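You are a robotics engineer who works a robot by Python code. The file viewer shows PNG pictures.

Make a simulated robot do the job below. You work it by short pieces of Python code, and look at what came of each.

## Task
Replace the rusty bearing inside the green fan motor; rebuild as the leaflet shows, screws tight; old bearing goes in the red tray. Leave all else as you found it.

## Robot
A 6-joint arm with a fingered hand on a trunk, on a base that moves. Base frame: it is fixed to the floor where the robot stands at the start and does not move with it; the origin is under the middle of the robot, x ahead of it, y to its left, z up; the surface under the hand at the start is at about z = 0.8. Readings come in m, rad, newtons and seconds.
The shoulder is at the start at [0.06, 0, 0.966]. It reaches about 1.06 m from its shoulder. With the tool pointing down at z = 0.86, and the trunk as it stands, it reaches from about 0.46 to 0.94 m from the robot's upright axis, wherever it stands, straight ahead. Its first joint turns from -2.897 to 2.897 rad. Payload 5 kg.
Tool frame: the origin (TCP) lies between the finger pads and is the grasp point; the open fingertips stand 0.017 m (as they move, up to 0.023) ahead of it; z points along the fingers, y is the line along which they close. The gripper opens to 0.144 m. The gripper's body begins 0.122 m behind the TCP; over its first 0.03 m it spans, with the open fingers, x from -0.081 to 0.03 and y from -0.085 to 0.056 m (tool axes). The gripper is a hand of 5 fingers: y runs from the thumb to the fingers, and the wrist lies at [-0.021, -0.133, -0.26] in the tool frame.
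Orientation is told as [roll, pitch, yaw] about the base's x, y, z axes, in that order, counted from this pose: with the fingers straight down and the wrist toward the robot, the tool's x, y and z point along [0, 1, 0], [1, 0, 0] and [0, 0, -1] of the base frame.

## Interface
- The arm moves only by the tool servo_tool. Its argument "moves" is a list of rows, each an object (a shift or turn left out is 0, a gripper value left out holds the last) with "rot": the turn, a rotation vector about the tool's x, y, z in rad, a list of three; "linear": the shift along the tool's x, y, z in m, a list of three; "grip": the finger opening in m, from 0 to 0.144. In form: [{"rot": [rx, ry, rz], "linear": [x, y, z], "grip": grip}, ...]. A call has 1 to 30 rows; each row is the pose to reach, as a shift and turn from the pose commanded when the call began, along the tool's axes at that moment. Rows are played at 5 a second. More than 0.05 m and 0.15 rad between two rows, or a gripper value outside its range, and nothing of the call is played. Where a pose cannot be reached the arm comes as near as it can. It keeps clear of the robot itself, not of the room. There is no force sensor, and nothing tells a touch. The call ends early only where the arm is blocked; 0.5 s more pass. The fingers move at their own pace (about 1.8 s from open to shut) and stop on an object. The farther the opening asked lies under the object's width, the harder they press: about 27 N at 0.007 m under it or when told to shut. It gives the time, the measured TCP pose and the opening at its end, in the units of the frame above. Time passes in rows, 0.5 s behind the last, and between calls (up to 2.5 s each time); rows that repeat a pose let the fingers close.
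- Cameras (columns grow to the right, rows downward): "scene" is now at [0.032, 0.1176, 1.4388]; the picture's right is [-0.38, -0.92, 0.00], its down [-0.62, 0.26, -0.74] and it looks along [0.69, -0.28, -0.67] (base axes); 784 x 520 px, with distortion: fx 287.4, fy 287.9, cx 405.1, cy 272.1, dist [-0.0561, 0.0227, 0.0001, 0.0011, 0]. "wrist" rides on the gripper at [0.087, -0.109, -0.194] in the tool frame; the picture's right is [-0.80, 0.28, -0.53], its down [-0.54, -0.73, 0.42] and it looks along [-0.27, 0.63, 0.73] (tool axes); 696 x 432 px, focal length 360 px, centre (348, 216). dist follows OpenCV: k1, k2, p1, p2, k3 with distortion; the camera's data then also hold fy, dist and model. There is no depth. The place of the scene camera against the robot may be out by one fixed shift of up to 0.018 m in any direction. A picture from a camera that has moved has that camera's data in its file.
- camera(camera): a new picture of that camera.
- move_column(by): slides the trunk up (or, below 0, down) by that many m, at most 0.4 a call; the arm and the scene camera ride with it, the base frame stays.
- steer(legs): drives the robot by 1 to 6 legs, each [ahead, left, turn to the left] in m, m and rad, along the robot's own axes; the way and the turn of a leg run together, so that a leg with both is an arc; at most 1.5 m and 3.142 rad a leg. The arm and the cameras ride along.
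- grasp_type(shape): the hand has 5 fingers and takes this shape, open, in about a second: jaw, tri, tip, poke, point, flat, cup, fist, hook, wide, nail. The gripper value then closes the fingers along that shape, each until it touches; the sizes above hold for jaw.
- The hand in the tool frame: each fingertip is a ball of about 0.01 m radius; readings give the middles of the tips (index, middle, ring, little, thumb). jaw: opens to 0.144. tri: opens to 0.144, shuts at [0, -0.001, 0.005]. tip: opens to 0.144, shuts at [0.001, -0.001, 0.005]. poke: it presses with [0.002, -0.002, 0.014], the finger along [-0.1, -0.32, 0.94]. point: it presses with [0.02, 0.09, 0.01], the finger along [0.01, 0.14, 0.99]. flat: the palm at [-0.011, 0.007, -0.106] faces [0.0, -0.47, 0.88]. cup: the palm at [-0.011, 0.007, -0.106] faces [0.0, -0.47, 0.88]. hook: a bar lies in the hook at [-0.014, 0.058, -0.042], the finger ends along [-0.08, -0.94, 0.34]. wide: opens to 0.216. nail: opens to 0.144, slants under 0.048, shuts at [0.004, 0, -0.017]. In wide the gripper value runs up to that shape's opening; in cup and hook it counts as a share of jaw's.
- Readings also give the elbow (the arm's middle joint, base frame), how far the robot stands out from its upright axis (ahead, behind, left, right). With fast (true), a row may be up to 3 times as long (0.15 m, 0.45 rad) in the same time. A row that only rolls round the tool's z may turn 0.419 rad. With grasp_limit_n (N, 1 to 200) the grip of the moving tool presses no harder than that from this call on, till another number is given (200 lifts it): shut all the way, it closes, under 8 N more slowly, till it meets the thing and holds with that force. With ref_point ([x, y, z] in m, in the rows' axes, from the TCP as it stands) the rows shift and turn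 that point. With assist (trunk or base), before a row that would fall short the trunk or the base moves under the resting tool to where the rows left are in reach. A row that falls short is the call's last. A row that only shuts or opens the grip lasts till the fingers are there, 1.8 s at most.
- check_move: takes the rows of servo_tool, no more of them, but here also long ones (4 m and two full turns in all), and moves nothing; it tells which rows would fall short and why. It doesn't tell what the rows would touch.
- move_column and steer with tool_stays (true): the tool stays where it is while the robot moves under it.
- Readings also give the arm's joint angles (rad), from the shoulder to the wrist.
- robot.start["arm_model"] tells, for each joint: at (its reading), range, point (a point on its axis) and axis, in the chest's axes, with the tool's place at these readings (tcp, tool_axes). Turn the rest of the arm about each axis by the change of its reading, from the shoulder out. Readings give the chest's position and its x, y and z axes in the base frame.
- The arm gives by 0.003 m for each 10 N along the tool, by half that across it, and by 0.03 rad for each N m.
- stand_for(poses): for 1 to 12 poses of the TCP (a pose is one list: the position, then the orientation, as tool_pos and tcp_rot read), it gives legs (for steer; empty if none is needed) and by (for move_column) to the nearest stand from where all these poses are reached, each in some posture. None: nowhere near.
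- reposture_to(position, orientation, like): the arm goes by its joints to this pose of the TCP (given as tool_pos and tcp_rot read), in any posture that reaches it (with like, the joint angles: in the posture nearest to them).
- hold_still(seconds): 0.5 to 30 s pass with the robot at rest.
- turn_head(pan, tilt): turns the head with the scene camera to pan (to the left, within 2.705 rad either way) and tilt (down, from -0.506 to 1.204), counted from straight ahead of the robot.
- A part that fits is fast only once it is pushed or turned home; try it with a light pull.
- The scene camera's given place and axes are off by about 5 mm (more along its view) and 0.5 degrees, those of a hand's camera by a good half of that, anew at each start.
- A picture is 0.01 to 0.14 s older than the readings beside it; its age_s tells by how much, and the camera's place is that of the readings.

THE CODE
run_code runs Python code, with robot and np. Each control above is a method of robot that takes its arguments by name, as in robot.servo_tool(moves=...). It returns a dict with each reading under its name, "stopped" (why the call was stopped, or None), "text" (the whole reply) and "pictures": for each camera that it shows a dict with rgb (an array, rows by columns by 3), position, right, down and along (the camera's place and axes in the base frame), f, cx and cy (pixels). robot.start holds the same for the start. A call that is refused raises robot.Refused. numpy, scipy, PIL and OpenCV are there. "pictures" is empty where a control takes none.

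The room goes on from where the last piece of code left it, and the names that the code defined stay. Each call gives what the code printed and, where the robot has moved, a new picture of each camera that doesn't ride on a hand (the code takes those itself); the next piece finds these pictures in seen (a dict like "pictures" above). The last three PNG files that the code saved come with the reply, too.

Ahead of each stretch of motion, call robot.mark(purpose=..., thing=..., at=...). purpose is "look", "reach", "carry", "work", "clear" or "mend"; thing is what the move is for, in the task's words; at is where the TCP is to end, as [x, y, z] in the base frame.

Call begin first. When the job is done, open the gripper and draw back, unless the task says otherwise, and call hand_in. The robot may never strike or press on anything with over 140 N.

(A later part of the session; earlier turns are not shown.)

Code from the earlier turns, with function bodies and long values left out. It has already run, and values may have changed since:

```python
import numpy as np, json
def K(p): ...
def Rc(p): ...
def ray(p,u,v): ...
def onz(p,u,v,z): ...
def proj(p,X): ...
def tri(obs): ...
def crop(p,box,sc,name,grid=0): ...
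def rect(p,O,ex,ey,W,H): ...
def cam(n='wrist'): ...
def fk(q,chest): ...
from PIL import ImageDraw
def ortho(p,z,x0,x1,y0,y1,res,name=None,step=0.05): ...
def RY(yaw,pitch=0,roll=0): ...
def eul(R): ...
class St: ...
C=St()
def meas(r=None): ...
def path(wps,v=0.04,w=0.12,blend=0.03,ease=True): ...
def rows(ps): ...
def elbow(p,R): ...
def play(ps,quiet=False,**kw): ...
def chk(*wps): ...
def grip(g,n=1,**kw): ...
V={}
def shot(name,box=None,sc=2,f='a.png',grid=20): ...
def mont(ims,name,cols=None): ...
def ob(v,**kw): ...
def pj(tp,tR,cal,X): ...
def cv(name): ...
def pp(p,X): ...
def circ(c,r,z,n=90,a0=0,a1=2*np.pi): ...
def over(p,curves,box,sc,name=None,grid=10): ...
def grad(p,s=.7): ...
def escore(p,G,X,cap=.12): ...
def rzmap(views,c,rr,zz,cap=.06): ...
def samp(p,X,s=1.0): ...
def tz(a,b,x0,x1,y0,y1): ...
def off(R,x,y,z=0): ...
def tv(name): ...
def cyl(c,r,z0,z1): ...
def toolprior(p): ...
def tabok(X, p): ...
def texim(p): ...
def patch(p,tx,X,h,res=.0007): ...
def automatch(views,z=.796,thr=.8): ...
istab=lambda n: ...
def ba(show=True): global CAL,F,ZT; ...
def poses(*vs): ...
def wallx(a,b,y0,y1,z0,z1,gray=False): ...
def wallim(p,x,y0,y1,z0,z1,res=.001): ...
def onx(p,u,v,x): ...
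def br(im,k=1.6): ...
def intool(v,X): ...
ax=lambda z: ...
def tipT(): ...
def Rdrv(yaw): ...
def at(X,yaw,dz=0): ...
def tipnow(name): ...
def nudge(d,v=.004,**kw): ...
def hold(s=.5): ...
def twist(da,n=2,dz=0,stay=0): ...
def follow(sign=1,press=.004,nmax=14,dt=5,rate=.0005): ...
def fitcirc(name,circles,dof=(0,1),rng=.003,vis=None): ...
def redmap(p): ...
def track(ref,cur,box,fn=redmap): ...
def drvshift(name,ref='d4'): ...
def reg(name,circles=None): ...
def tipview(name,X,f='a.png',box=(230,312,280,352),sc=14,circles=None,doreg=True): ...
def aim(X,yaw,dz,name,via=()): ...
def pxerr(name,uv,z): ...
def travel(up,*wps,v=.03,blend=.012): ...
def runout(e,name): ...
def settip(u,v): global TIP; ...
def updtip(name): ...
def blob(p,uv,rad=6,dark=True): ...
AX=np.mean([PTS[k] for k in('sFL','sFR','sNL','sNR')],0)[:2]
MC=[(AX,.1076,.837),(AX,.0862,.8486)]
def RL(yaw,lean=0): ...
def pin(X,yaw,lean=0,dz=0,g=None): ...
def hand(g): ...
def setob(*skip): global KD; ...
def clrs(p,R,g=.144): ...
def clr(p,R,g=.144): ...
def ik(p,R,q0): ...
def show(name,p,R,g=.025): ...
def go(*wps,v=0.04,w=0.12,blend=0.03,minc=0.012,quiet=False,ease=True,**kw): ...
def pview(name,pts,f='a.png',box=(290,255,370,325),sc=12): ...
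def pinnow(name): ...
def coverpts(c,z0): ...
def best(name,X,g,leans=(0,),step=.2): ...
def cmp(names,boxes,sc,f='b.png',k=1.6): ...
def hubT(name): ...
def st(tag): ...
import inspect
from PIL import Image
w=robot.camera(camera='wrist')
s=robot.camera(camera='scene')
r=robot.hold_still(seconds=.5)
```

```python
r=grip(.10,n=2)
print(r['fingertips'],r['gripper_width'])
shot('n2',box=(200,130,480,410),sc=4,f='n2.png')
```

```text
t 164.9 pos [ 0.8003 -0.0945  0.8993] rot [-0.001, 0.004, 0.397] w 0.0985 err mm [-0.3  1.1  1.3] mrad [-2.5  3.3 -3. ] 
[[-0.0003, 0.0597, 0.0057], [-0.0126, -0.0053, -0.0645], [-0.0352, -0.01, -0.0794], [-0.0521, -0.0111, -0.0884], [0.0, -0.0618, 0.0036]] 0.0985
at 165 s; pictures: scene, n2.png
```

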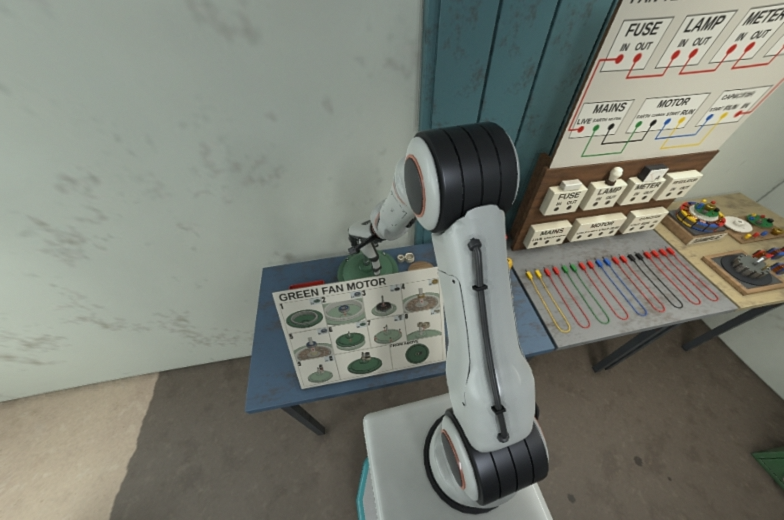

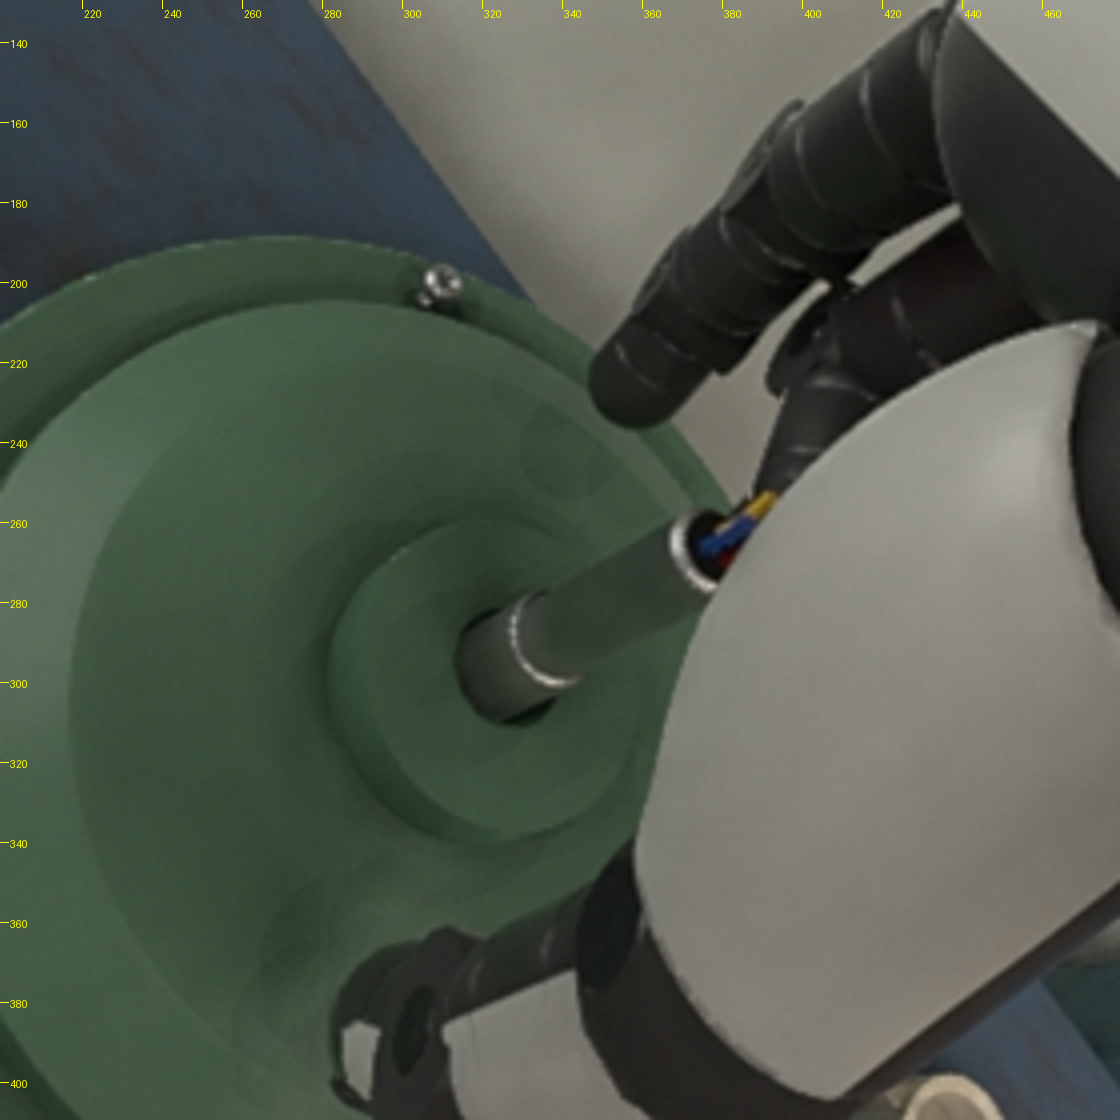

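```python
def tipsov(name,ft,box=(270,200,400,420),sc=5):
    p=tv(name);cs=[]
    for f in ft:
        f=np.array(f);d=f-np.array(p['position']);d/=np.linalg.norm(d);a=np.cross(d,[0,0,1]);a/=np.linalg.norm(a);b=np.cross(d,a)
        t=np.linspace(0,2*np.pi,40)[:,None]
        cs+=[f,f+.0102*(np.cos(t)*a+np.sin(t)*b)]
    return br(over(p,cs,box,sc,None,10),1.6)
a=tipsov('n1',[[0.0038, 0.0217, 0.0029],[0.0018, -0.0223, -0.0024],[-0.0121, -0.0024, -0.0825]]);b=tipsov('n2',[[-0.0003, 0.0597, 0.0057],[0.0, -0.0618, 0.0036],[-0.0126, -0.0053, -0.0645]])
im=Image.new('RGB',(a.width*2,a.height));im.paste(a,(0,0));im.paste(b,(a.width,0));im.save('n12.png')
```

```text
at 165 s; pictures: n12.png
```

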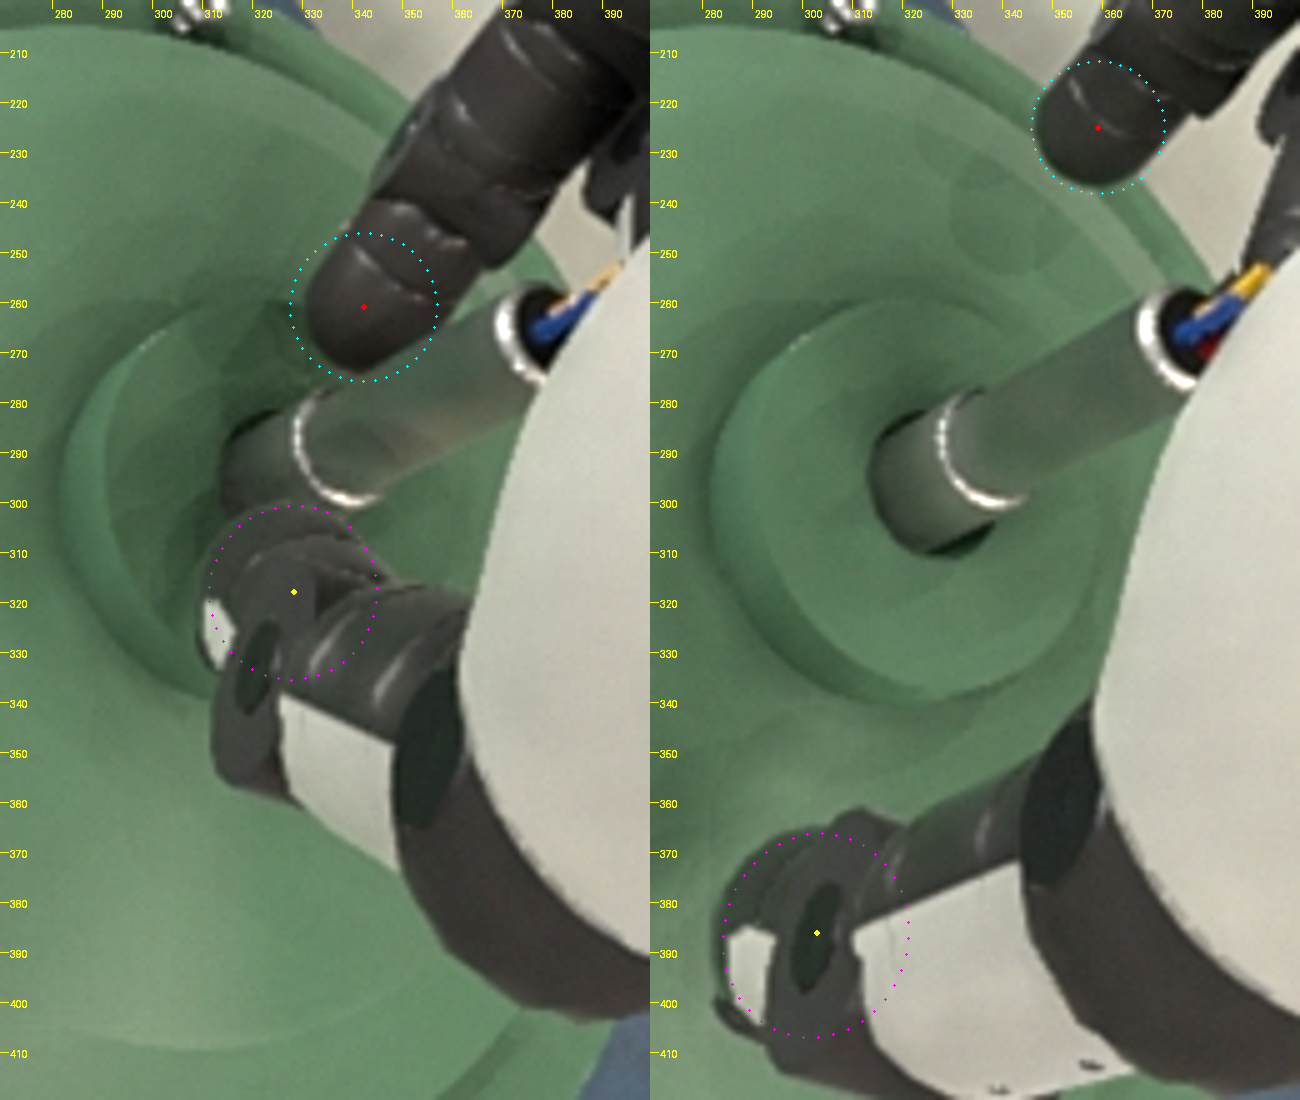

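```python
for yaw in(.4,.6):
  for lean in(-.2,-.3):
    R=RL(yaw,lean);p=np.r_[AX,.8795]-R@np.array([0.001,0,.004])
    print(yaw,lean,p.round(4),{k:round(v,3) for k,v in clrs(p,R,.08).items()})
    print('  shaft top in tool',(R.T@(np.r_[AX,.9429]-p)).round(4), np.round(ik(p,R),2) if True else '')
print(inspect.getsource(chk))
```

```text
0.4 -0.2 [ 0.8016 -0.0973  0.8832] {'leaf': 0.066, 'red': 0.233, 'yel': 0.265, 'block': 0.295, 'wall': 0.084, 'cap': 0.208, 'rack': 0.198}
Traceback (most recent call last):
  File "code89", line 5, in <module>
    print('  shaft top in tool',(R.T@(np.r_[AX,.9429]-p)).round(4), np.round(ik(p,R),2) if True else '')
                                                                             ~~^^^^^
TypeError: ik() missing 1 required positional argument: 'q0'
at 165 s; pictures: none, as the robot has not moved
```

```python
for yaw in(.4,.6):
  for lean in(-.2,-.3):
    R=RL(yaw,lean);p=np.r_[AX,.8795]-R@np.array([0.001,0,.004])
    print(yaw,lean,p.round(4),{k:round(v,3) for k,v in clrs(p,R,.08).items()})
    print('  shaft top in tool',(R.T@(np.r_[AX,.9429]-p)).round(4), ik(p,R,np.array(C.last['joint angles'])))
```

```text
0.4 -0.2 [ 0.8016 -0.0973  0.8832] {'leaf': 0.066, 'red': 0.233, 'yel': 0.265, 'block': 0.295, 'wall': 0.084, 'cap': 0.208, 'rack': 0.198}
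  shaft top in tool [ 0.0136  0.     -0.0581] [ 0.0313  0.6354  0.      1.8431  1.1913  0.4878 -1.6635]
0.4 -0.3 [ 0.8018 -0.0976  0.883 ] {'leaf': 0.076, 'red': 0.208, 'yel': 0.245, 'block': 0.279, 'wall': 0.08, 'cap': 0.201, 'rack': 0.196}
  shaft top in tool [ 0.0197  0.     -0.0566] [ 0.0737  0.6743  0.      1.801   1.1418  0.6112 -1.6525]
0.6 -0.2 [ 0.8019 -0.0971  0.8832] {'leaf': 0.069, 'red': 0.218, 'yel': 0.26, 'block': 0.294, 'wall': 0.074, 'cap': 0.217, 'rack': 0.193}
  shaft top in tool [ 0.0136  0.     -0.0581] [ 0.0593  0.6878  0.      1.7459  0.9784  0.6638 -1.7226]
0.6 -0.3 [ 0.8022 -0.0974  0.883 ] {'leaf': 0.083, 'red': 0.197, 'yel': 0.245, 'block': 0.28, 'wall': 0.068, 'cap': 0.21, 'rack': 0.191}
  shaft top in tool [ 0.0197 -0.     -0.0566] [ 0.0941  0.7366  0.      1.6836  0.9206  0.7886 -1.6978]
at 165 s; pictures: none, as the robot has not moved
```

```python
def st2(tag,f=None):
    r=C.last;shot(tag,f=None);V[tag]['contact']=True;p=cv(tag)
    D=fitcirc(tag,MC+[(AX,.0272,.8804),(AX,.068,.8602)],dof=(0,1,2))
    ft=np.array(r['fingertips'])[[0,4]];W=p['tp']+D+ft@p['tR'].T
    V[tag]['D']=D;V[tag]['ft']=ft
    print('  ',tag,'w',r['gripper_width'],'ft',(ft*1000).round(1).tolist(),'D',(D*1000).round(1),'rho',(np.linalg.norm(W[:,:2]-AX,axis=1)*1000).round(1),'depth',((.8804-W[:,2])*1000).round(1),'mid',((W[:,:2].mean(0)-AX)*1000).round(1))
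    if f: br(crop(V[tag],(230,190,420,400),5,None,10),1.5).save(f)
Rn=RL(.4,-.2);Pn=np.r_[AX,.877]-Rn@np.array([0.001,0,.004])+[0,-.001,0]
robot.mark(purpose='reach',thing='top cover',at=Pn.tolist())
go((Pn,Rn,.08),v=.006,w=.06,minc=.01)
st2('n3','n3.png')
```

```text
t 166.4 pos [ 0.802  -0.0986  0.883 ] rot [0.199, -0.002, 0.402] w 0.078 err mm [ 0.4 -0.3  2.3] mrad [-0.1 -2.2  2. ] 
   n3 w 0.078 ft [[0.4, 50.3, 4.6], [-0.1, -50.2, 3.7]] D [ 1.3  0.2 -1.2] rho [50.9 49.7] depth [3.2 2.6] mid [ 1.2 -1.3]
at 166 s; pictures: scene, n3.png
```

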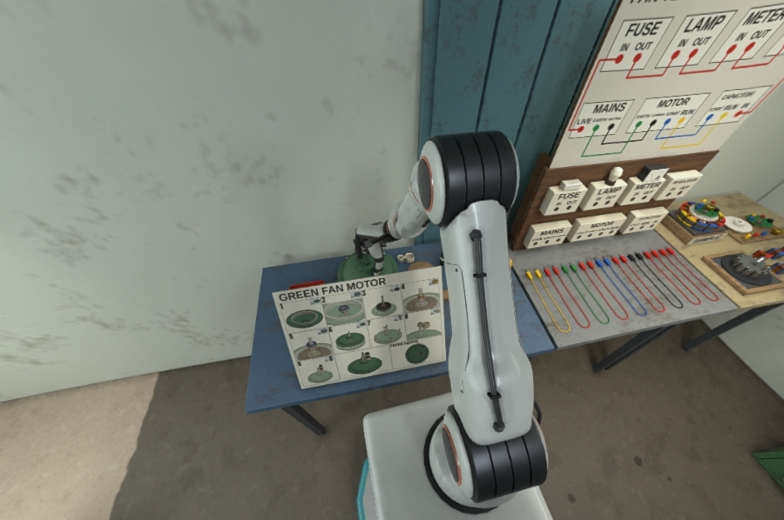

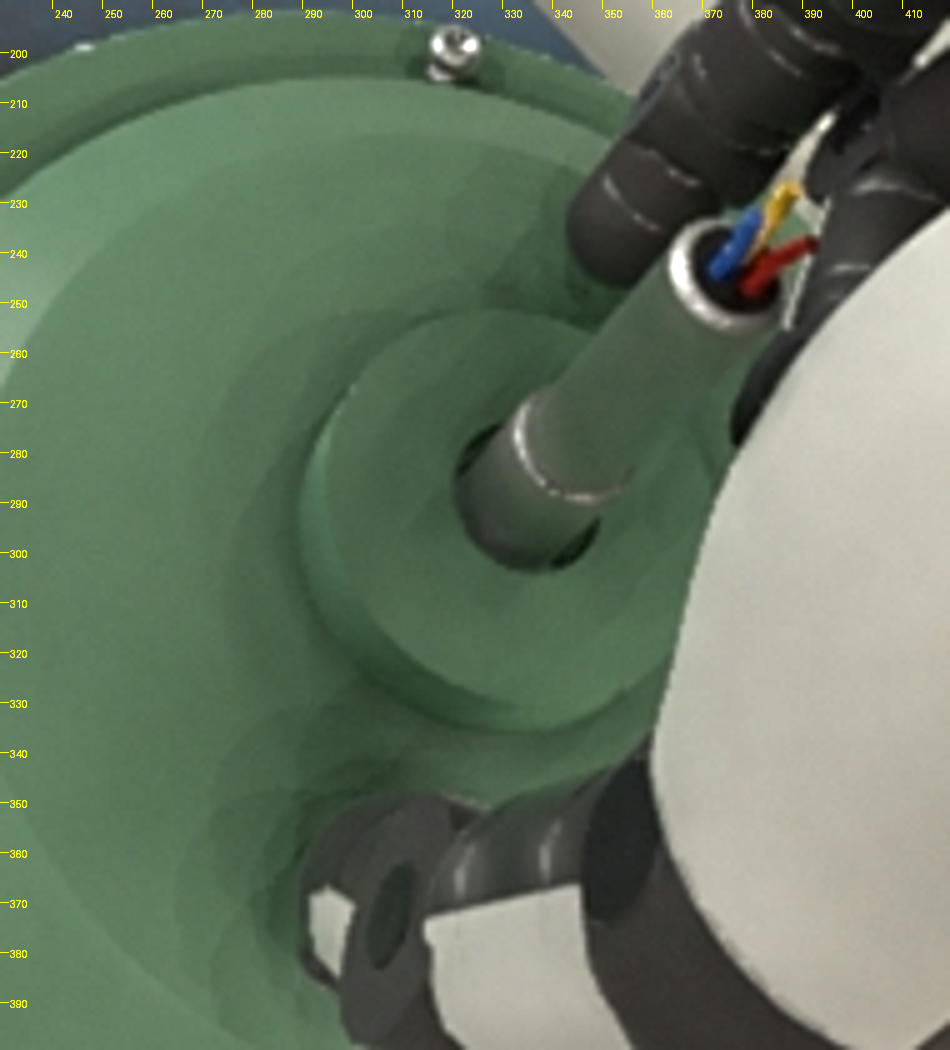

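```python
robot.mark(purpose='reach',thing='top cover',at=(C.p+[-.0012,.0013,-.001]).tolist())
play([(C.p+[-.0012,.0013,-.001],C.R,.07)],grasp_limit_n=20)
st2('n4')
grip(.064)
st2('n5','n5.png')
```

```text
t 167.0 pos [ 0.8008 -0.0989  0.8832] rot [0.198, 0.0, 0.402] w 0.0712 err mm [ 0.4 -1.9  3.5] mrad [-1.8 -0.8  2. ] 
   n4 w 0.0712 ft [[0.8, 43.1, 3.8], [0.8, -45.0, 4.1]] D [ 0.4 -0.1 -0.7] rho [42.3 45.9] depth [2.7 3. ] mid [-1.2 -1.9]
t 168.1 pos [ 0.8008 -0.0986  0.8829] rot [0.197, 0.001, 0.404] w 0.0695 err mm [ 0.4 -1.6  3.2] mrad [-3.2 -0.3  4. ] 
   n5 w 0.0695 ft [[0.8, 34.0, -0.1], [2.6, -34.4, 1.0]] D [ 0.6  0.3 -1.4] rho [33.2 35.3] depth [-0.3  0.4] mid [-0.7 -1.2]
at 168 s; pictures: scene, n5.png
```

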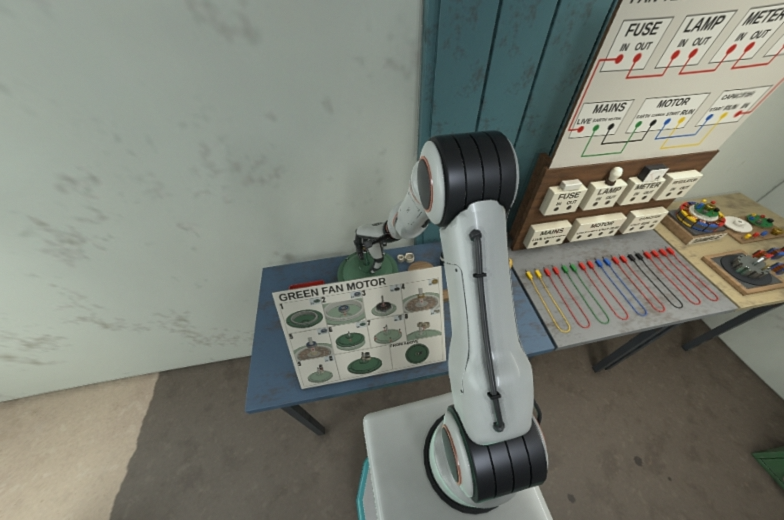

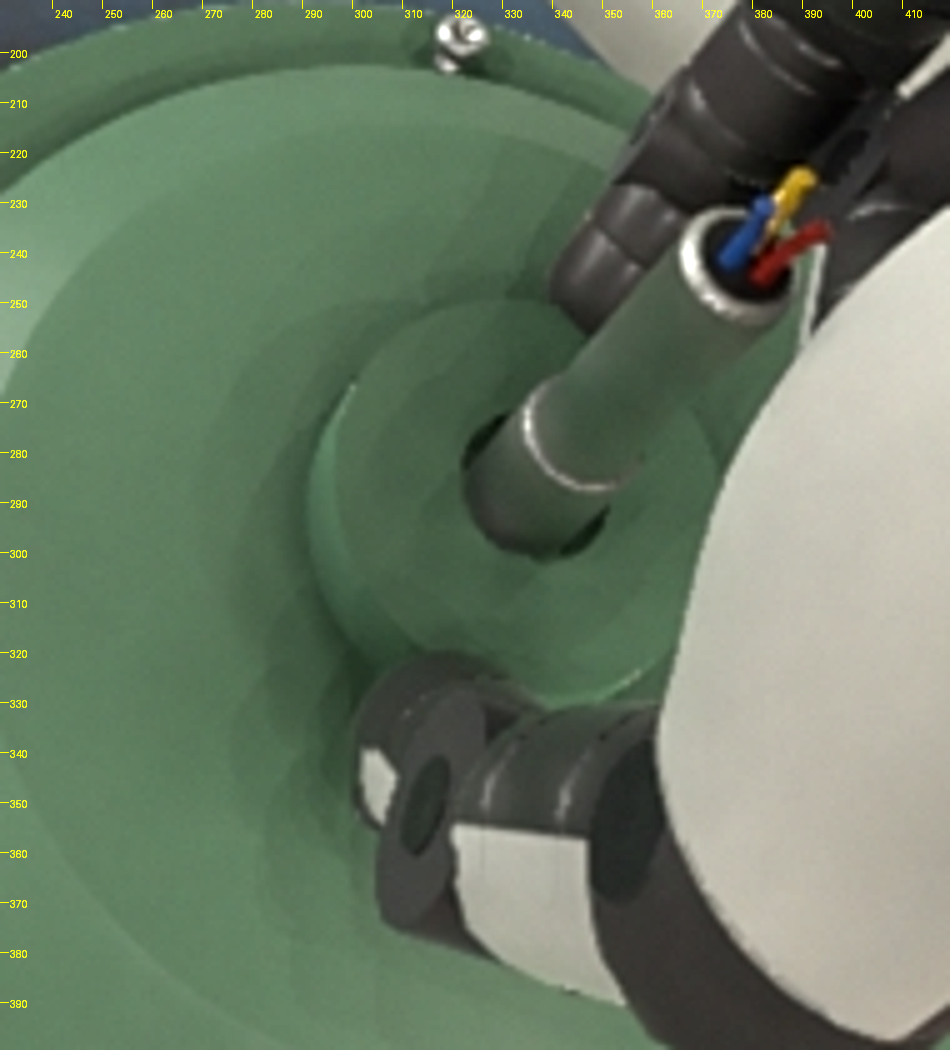

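```python
robot.mark(purpose='carry',thing='top cover',at=(C.p+[0,0,.009]).tolist())
P0=C.p.copy()
play([(P0+[0,0,z],C.R,C.g) for z in(.003,.006,.009)])
st2('n6','n6.png')
```

```text
t 169.2 pos [ 0.8007 -0.0986  0.891 ] rot [0.202, 0.005, 0.397] w 0.0689 err mm [ 0.3 -1.6  2.3] mrad [-0.1  5.4 -3. ] 
   n6 w 0.0689 ft [[2.8, 21.2, -1.7], [2.9, -24.6, 0.5]] D [ 0.5 -0.6 -0.8] rho [19.7 26.1] depth [-12.7 -10.7] mid [-2.9 -1.5]
at 169 s; pictures: scene, n6.png
```

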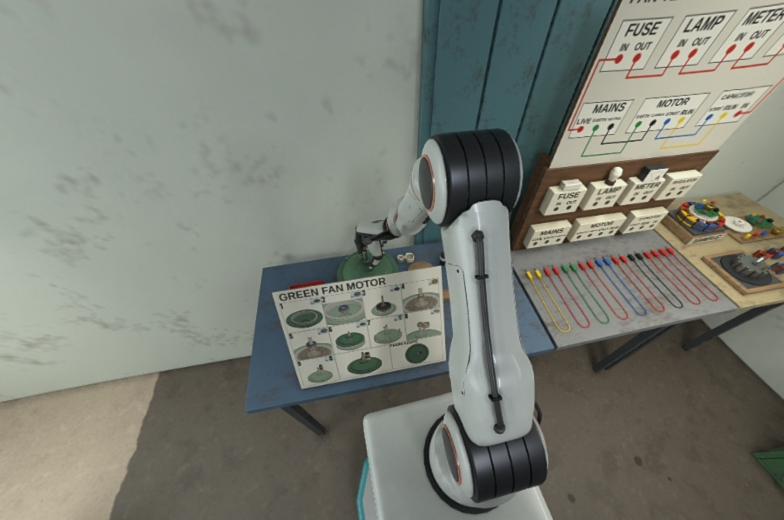

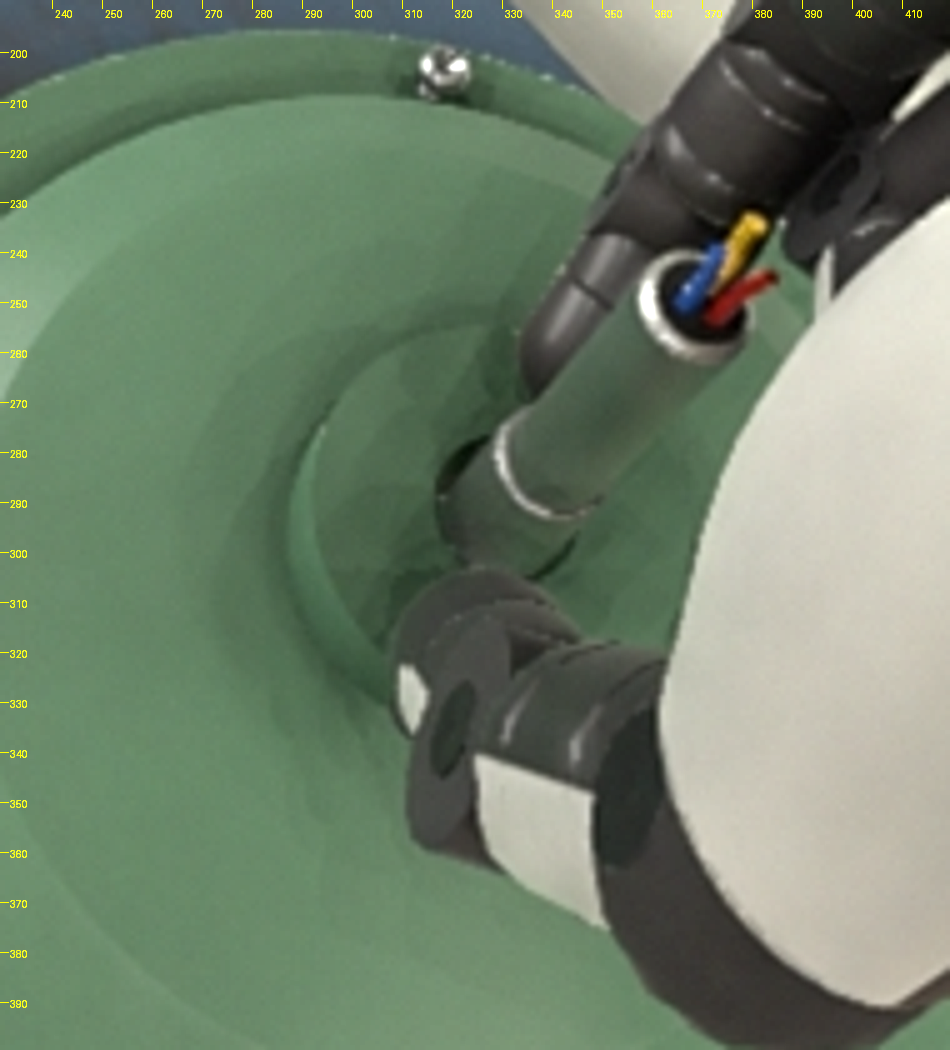

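```python
print(C.last['fingertips'])
robot.mark(purpose='mend',thing='top cover',at=(C.p+[0,0,.008]).tolist())
r=play([(C.p+[0,0,.004],C.R,.046),(C.p+[0,0,.008],C.R,.046),(C.p+[0,0,.008],C.R,.046)])
print(r['fingertips'])
st2('n7','n7.png')
```

```text
[[0.0028, 0.0212, -0.0017], [-0.0121, -0.0029, -0.0832], [-0.036, -0.0058, -0.0924], [-0.0526, -0.007, -0.1009], [0.0029, -0.0246, 0.0005]]
t 170.3 pos [ 0.8018 -0.0989  0.8982] rot [0.203, 0.002, 0.399] w 0.0658 err mm [ 1.4 -1.9  1.5] mrad [ 2.  3. -1.] 
[[0.0016, 0.0292, -0.007], [-0.0119, -0.0064, -0.0726], [-0.0349, -0.0097, -0.0836], [-0.0504, -0.0116, -0.0928], [0.0011, -0.0337, -0.0003]]
   n7 w 0.0658 ft [[1.6, 29.2, -7.0], [1.1, -33.7, -0.3]] D [-0.5 -0.1  0.1] rho [27.6 35.4] depth [-24.1 -17.6] mid [-2.9 -3.1]
at 170 s; pictures: scene, n7.png
```

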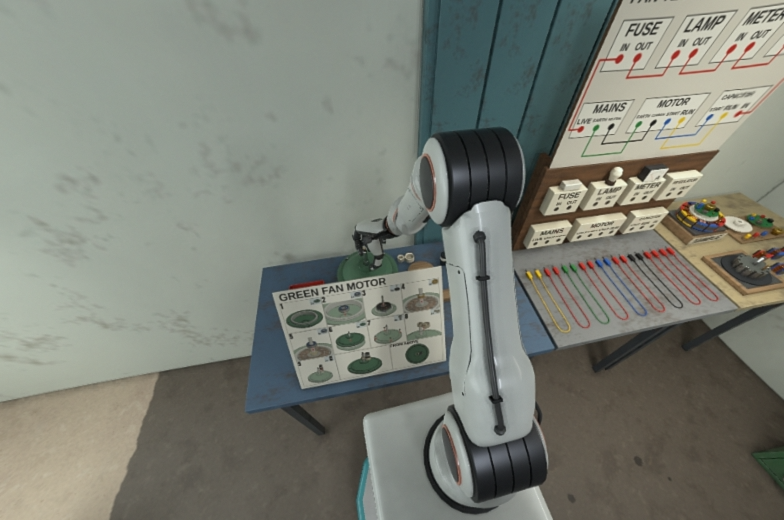

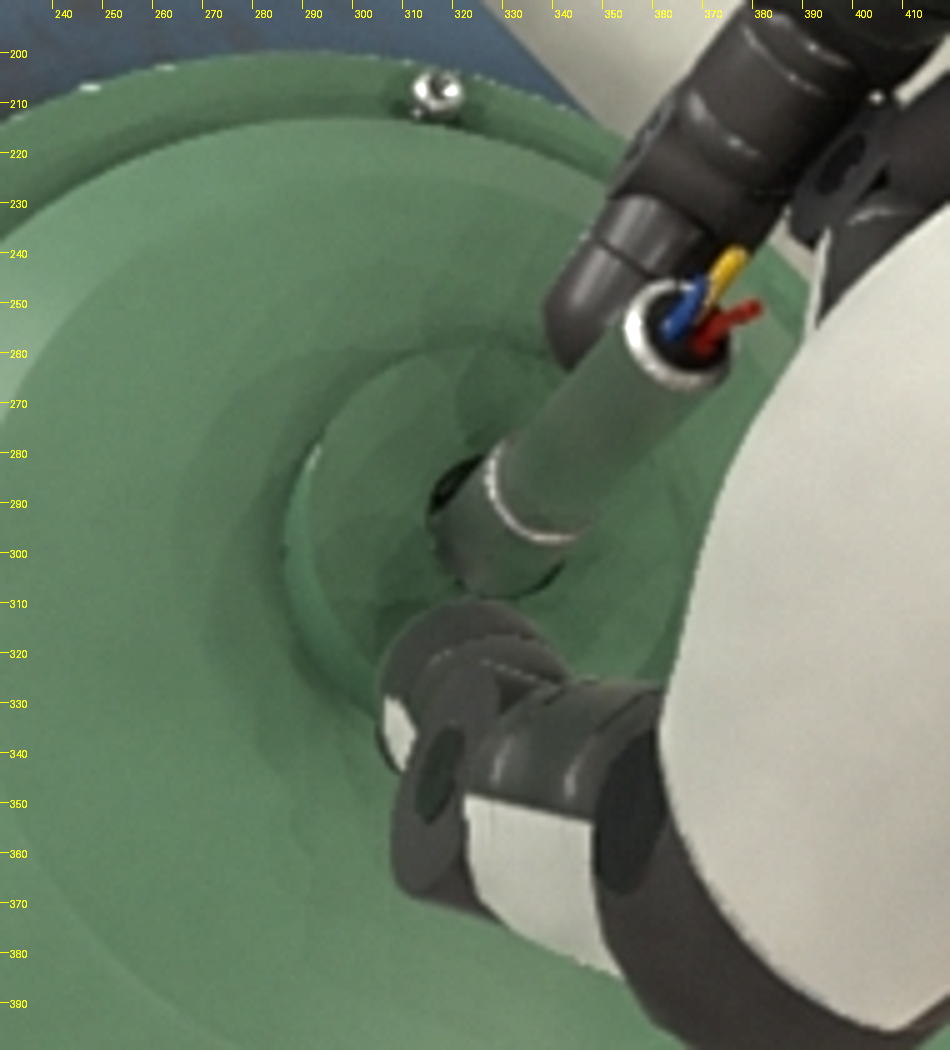

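```python
for i in range(2):
    r=robot.hold_still(seconds=.6);C.last=r
    print(r['gripper_width'],r['fingertips'])
st2('n8','n8.png')
```

```text
0.0434 [[0.0017, 0.0323, -0.0159], [-0.0116, -0.0043, -0.0674], [-0.0363, -0.0095, -0.0793], [-0.0518, -0.0109, -0.0872], [0.0023, -0.0341, -0.0182]]
0.0434 [[0.0017, 0.0323, -0.0159], [-0.0116, -0.0043, -0.0674], [-0.0363, -0.0095, -0.0793], [-0.0518, -0.0109, -0.0872], [0.0023, -0.0341, -0.0182]]
   n8 w 0.0434 ft [[1.7, 32.3, -15.9], [2.3, -34.1, -18.2]] D [-0.5  0.  -0.1] rho [30.9 36. ] depth [-32.6 -35. ] mid [-0.9 -4.6]
at 172 s; pictures: scene, n8.png
```

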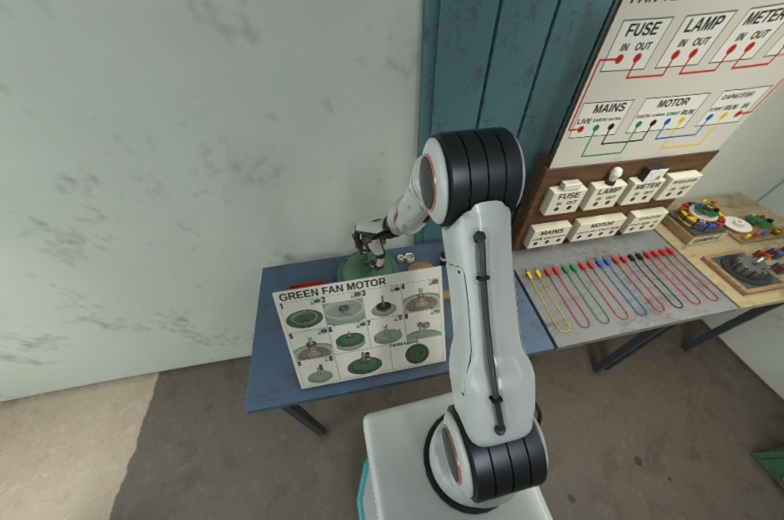

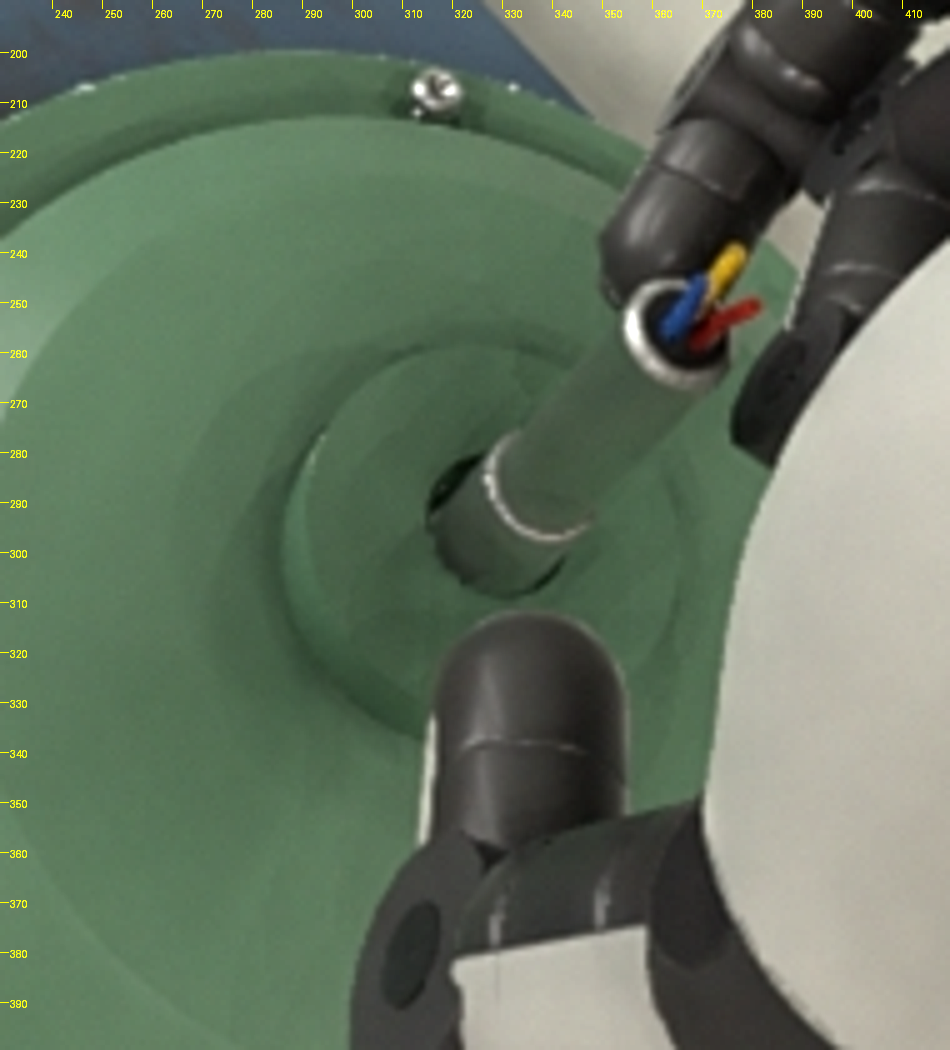

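```python
r=grip(.056,n=3)
print(r['gripper_width'],r['fingertips'])
st2('n9','n9.png')
```

```text
t 172.6 pos [ 0.8017 -0.0991  0.8981] rot [0.203, 0.002, 0.397] w 0.0555 err mm [ 1.3 -2.1  1.4] mrad [ 2.  3. -3.] 
0.0555 [[0.0007, 0.0383, -0.0092], [-0.0116, -0.0043, -0.0674], [-0.0363, -0.0095, -0.0793], [-0.0518, -0.0109, -0.0872], [-0.0008, -0.0388, -0.0101]]
   n9 w 0.0555 ft [[0.7, 38.3, -9.2], [-0.8, -38.8, -10.1]] D [-0.5  0.1 -0.3] rho [36.8 40.8] depth [-25.6 -26.3] mid [-0.1 -4.8]
at 173 s; pictures: scene, n9.png
```

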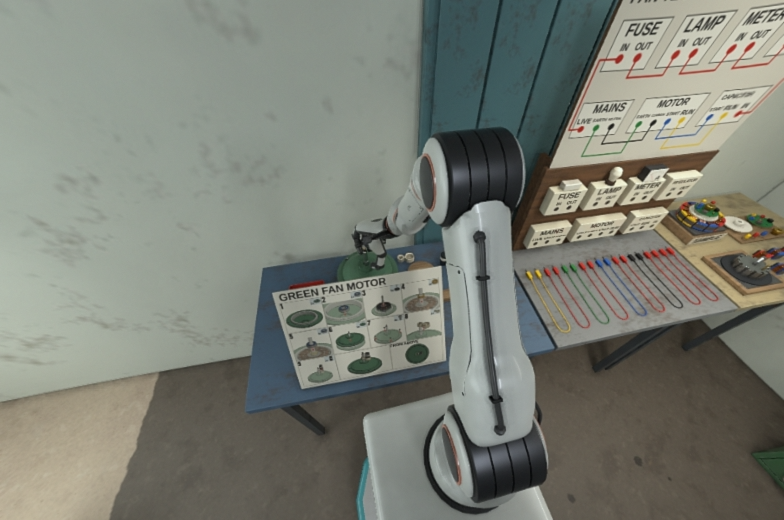

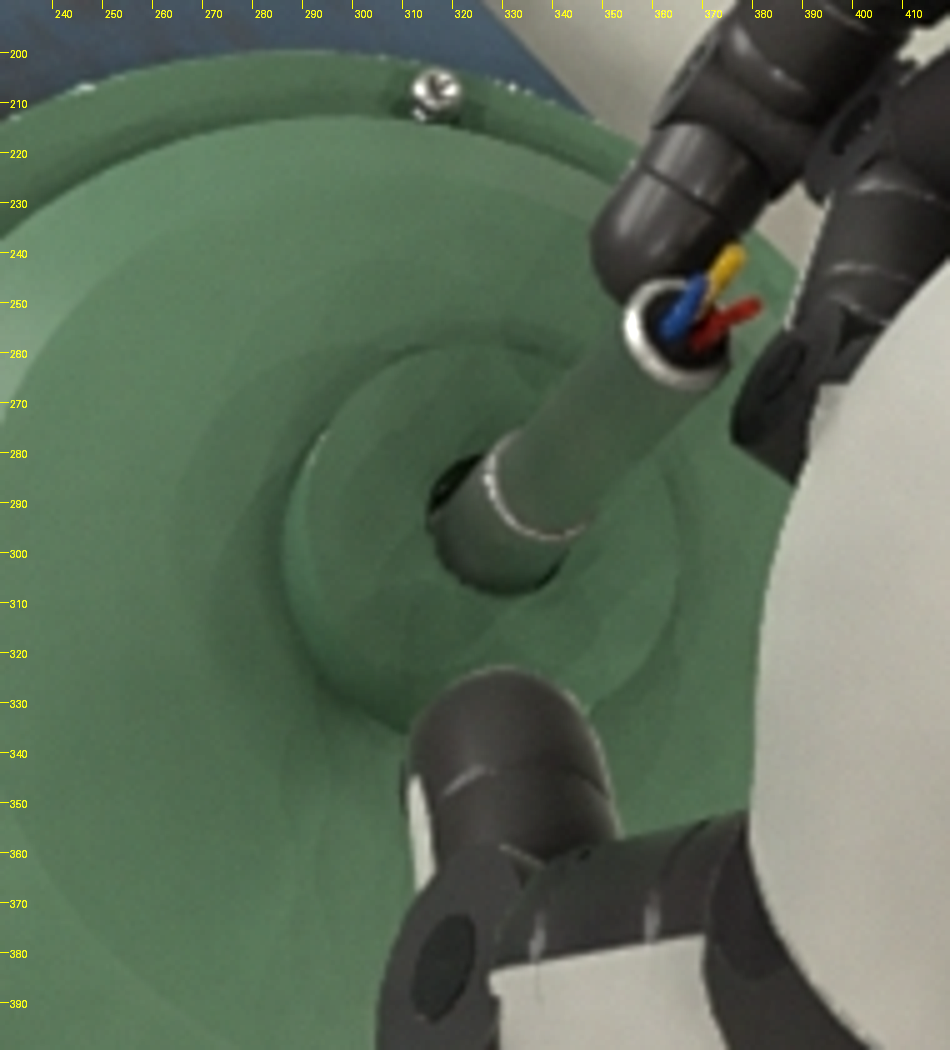

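```python
Pn=np.r_[AX,.877]-Rn@np.array([0.0,0,-.0097])+[-.0006,.0013,-.001]
robot.mark(purpose='reach',thing='top cover',at=Pn.tolist())
go((Pn+[0,0,.016],Rn,.058),(Pn,Rn,.058),v=.005,blend=.004,minc=.01)
st2('n10','n10.png')
```

```text
t 174.6 pos [ 0.8003 -0.0924  0.8721] rot [0.202, 0.007, 0.397] w 0.0582 err mm [0.7 0.2 5.6] mrad [-0.9  7.2 -3. ] 
   n10 w 0.0582 ft [[-0.7, 39.1, -6.9], [0.0, -39.5, -9.1]] D [-0.2 -1.1 -0.4] rho [38.8 39.8] depth [ 2.5 -0.4] mid [-0.6  0.2]
at 175 s; pictures: scene, n10.png
```

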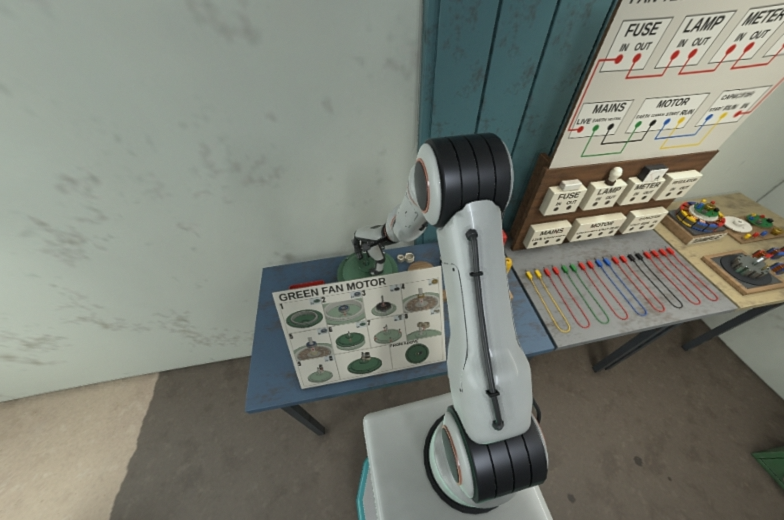

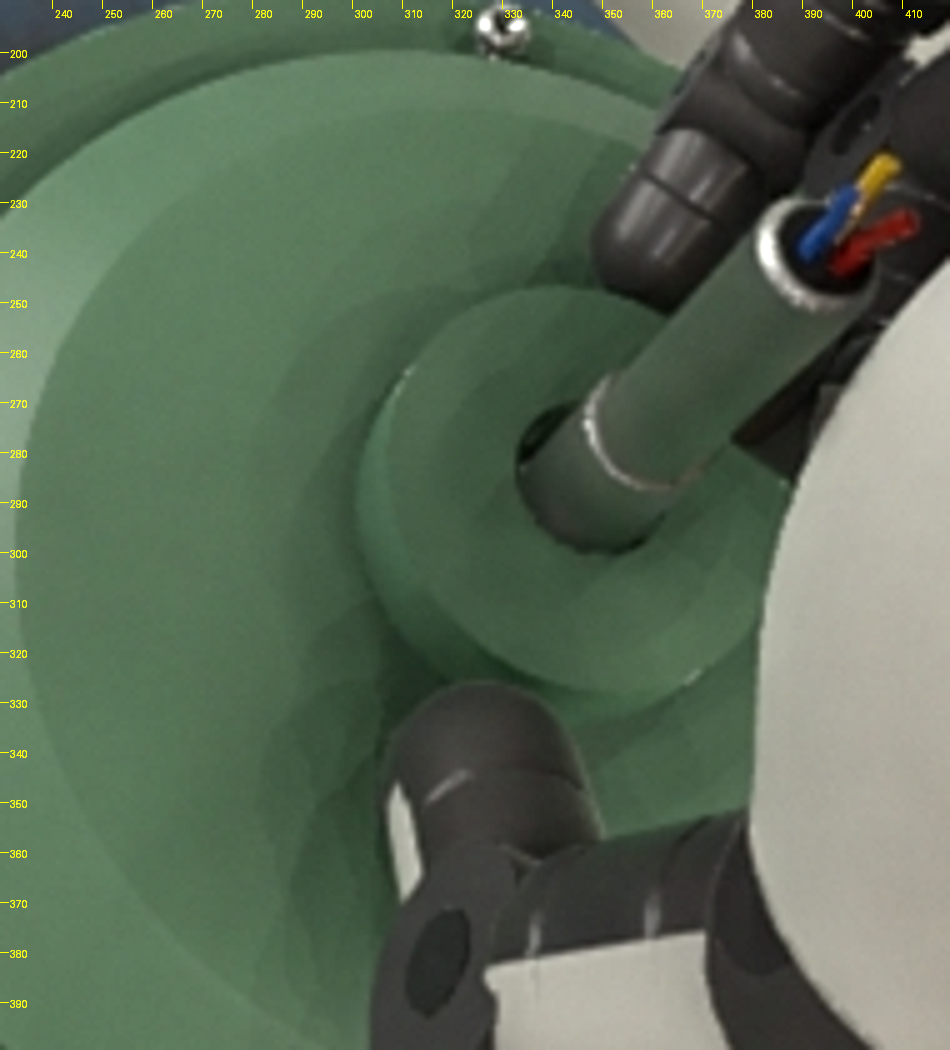

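```python
r=grip(.04,grasp_limit_n=25)
st2('n11','n11.png');print(r['fingertips'])
```

```text
t 175.3 pos [ 0.8001 -0.0908  0.8693] rot [0.204, 0.002, 0.399] w 0.0516 err mm [0.5 1.8 2.8] mrad [ 2.9  3.4 -1. ] 
   n11 w 0.0516 ft [[1.3, 35.5, -13.7], [2.3, -33.6, -15.1]] D [ 0.1 -1.6 -2.1] rho [35.3 33.9] depth [-0.7 -2.3] mid [-0.2  2.2]
[[0.0013, 0.0355, -0.0137], [-0.0127, -0.0053, -0.068], [-0.0361, -0.0104, -0.0797], [-0.0518, -0.0106, -0.0892], [0.0023, -0.0336, -0.0151]]
at 175 s; pictures: scene, n11.png
```

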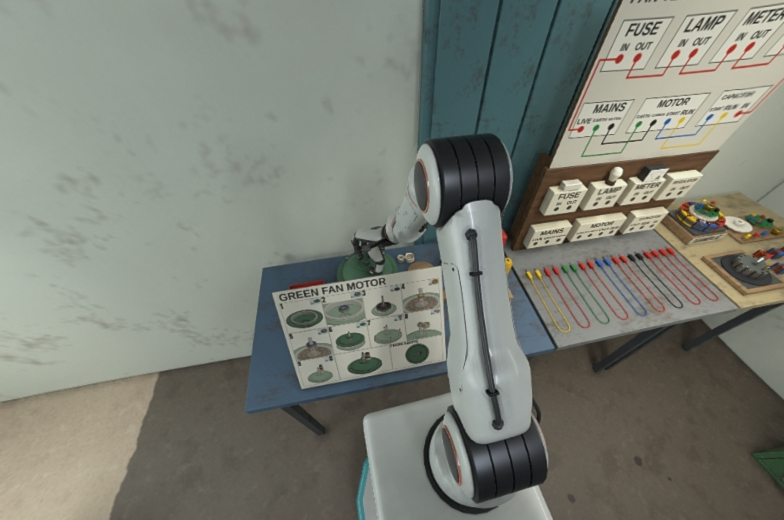

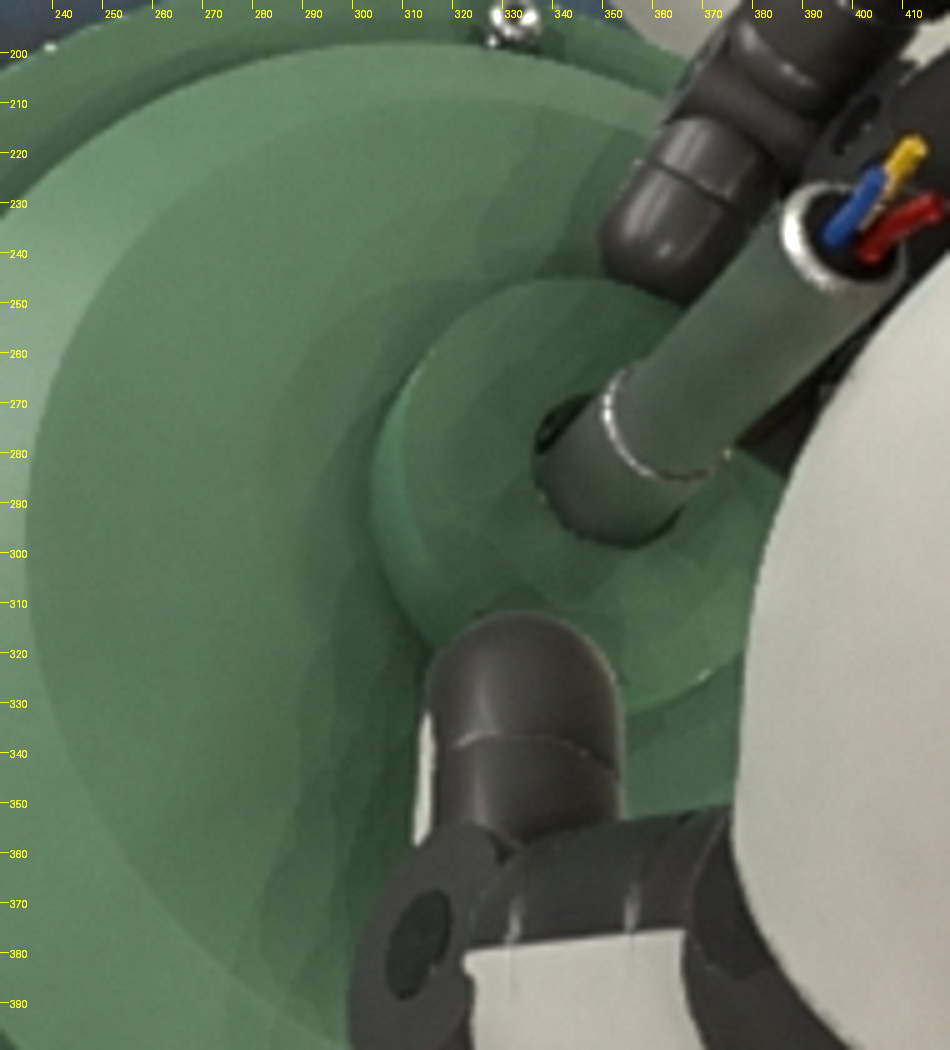

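```python
robot.mark(purpose='carry',thing='top cover',at=(C.p+[0,0,.012]).tolist())
P0=C.p.copy()
r=play([(P0+[0,0,z],C.R,C.g) for z in(.002,.005)])
st2('n12','n12.png')
```

```text
t 176.2 pos [ 0.8    -0.0926  0.8749] rot [0.202, -0.003, 0.398] w 0.0393 err mm [ 0.4 -0.   3.4] mrad [ 3. -2. -2.] 
   n12 w 0.0393 ft [[1.8, 31.4, -17.1], [2.3, -32.8, -17.6]] D [-2.4 -0.5 -1.4] rho [29.  35.3] depth [-10.  -10.5] mid [-3.7  0.7]
at 176 s; pictures: scene, n12.png
```

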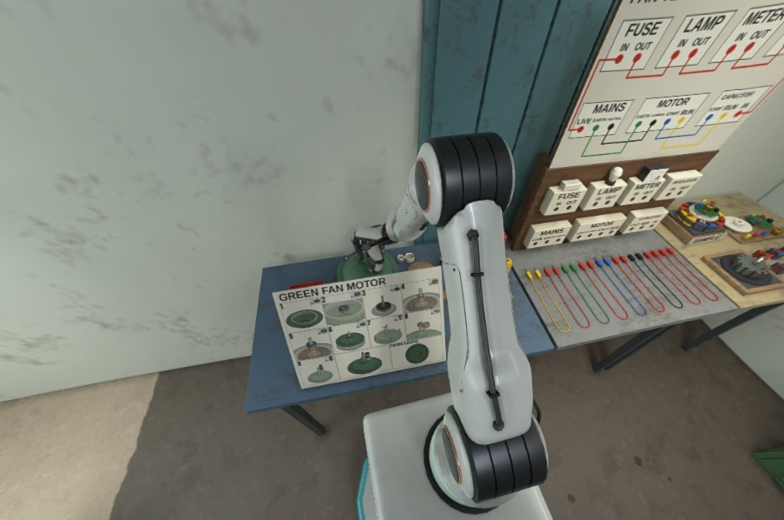

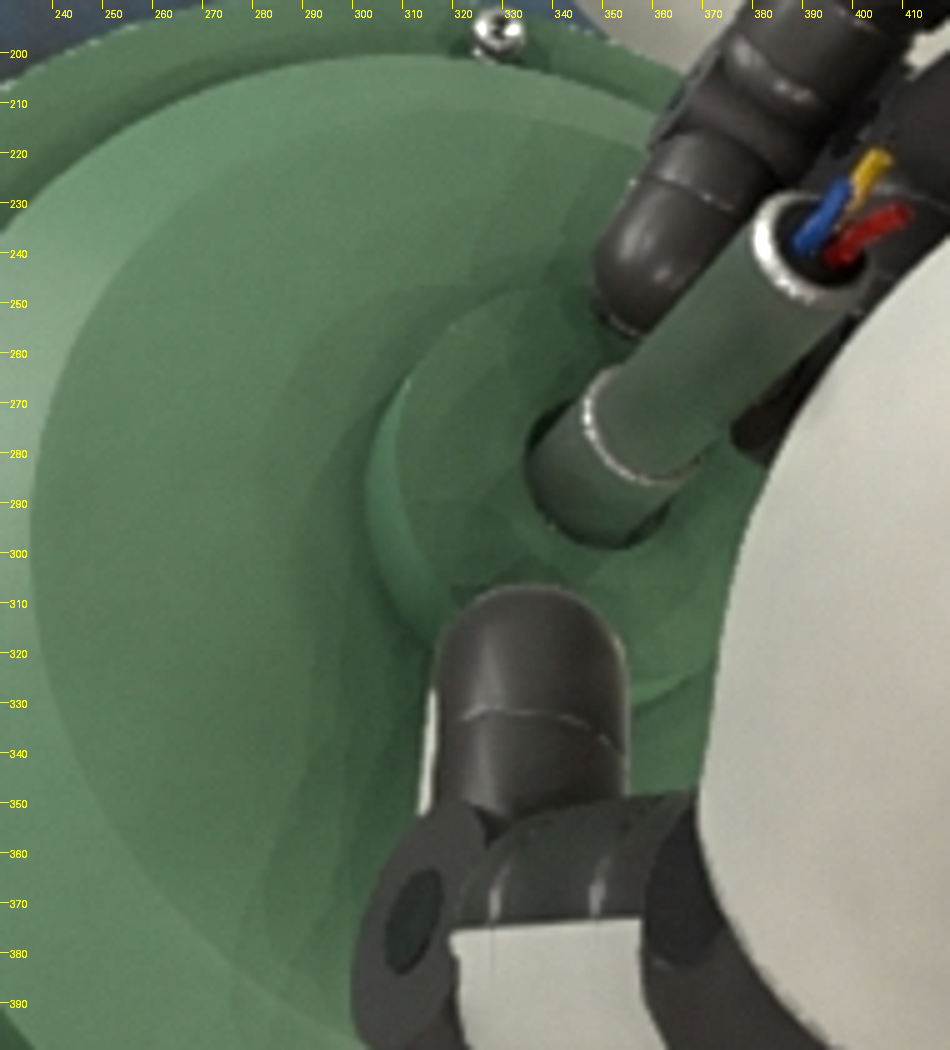

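```python
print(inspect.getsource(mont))
ims=[]
for X in(sNL,sFL):
  for n in('n3','n5','n10','n11','n12'):
    p=cv(n);u,v=pp(p,np.r_[X[:2],.843]-V[n]['D']).ravel()
    box=(int(u)-16,int(v)-16,int(u)+16,int(v)+16)
    im=br(crop(p,box,9,None,100),1.7);ImageDraw.Draw(im).text((40,20),n);ims.append(im)
W=ims[0].width;im=Image.new('RGB',(W*5,W*2))
for i,x in enumerate(ims): im.paste(x,((i%5)*W,(i//5)*W))
im.save('scr.png')
```

```text
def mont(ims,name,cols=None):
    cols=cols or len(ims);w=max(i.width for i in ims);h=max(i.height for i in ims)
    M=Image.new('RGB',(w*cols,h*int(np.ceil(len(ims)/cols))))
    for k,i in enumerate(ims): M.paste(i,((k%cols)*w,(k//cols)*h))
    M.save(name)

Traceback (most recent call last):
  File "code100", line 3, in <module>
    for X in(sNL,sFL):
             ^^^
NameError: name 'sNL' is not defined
at 176 s; pictures: none, as the robot has not moved
```

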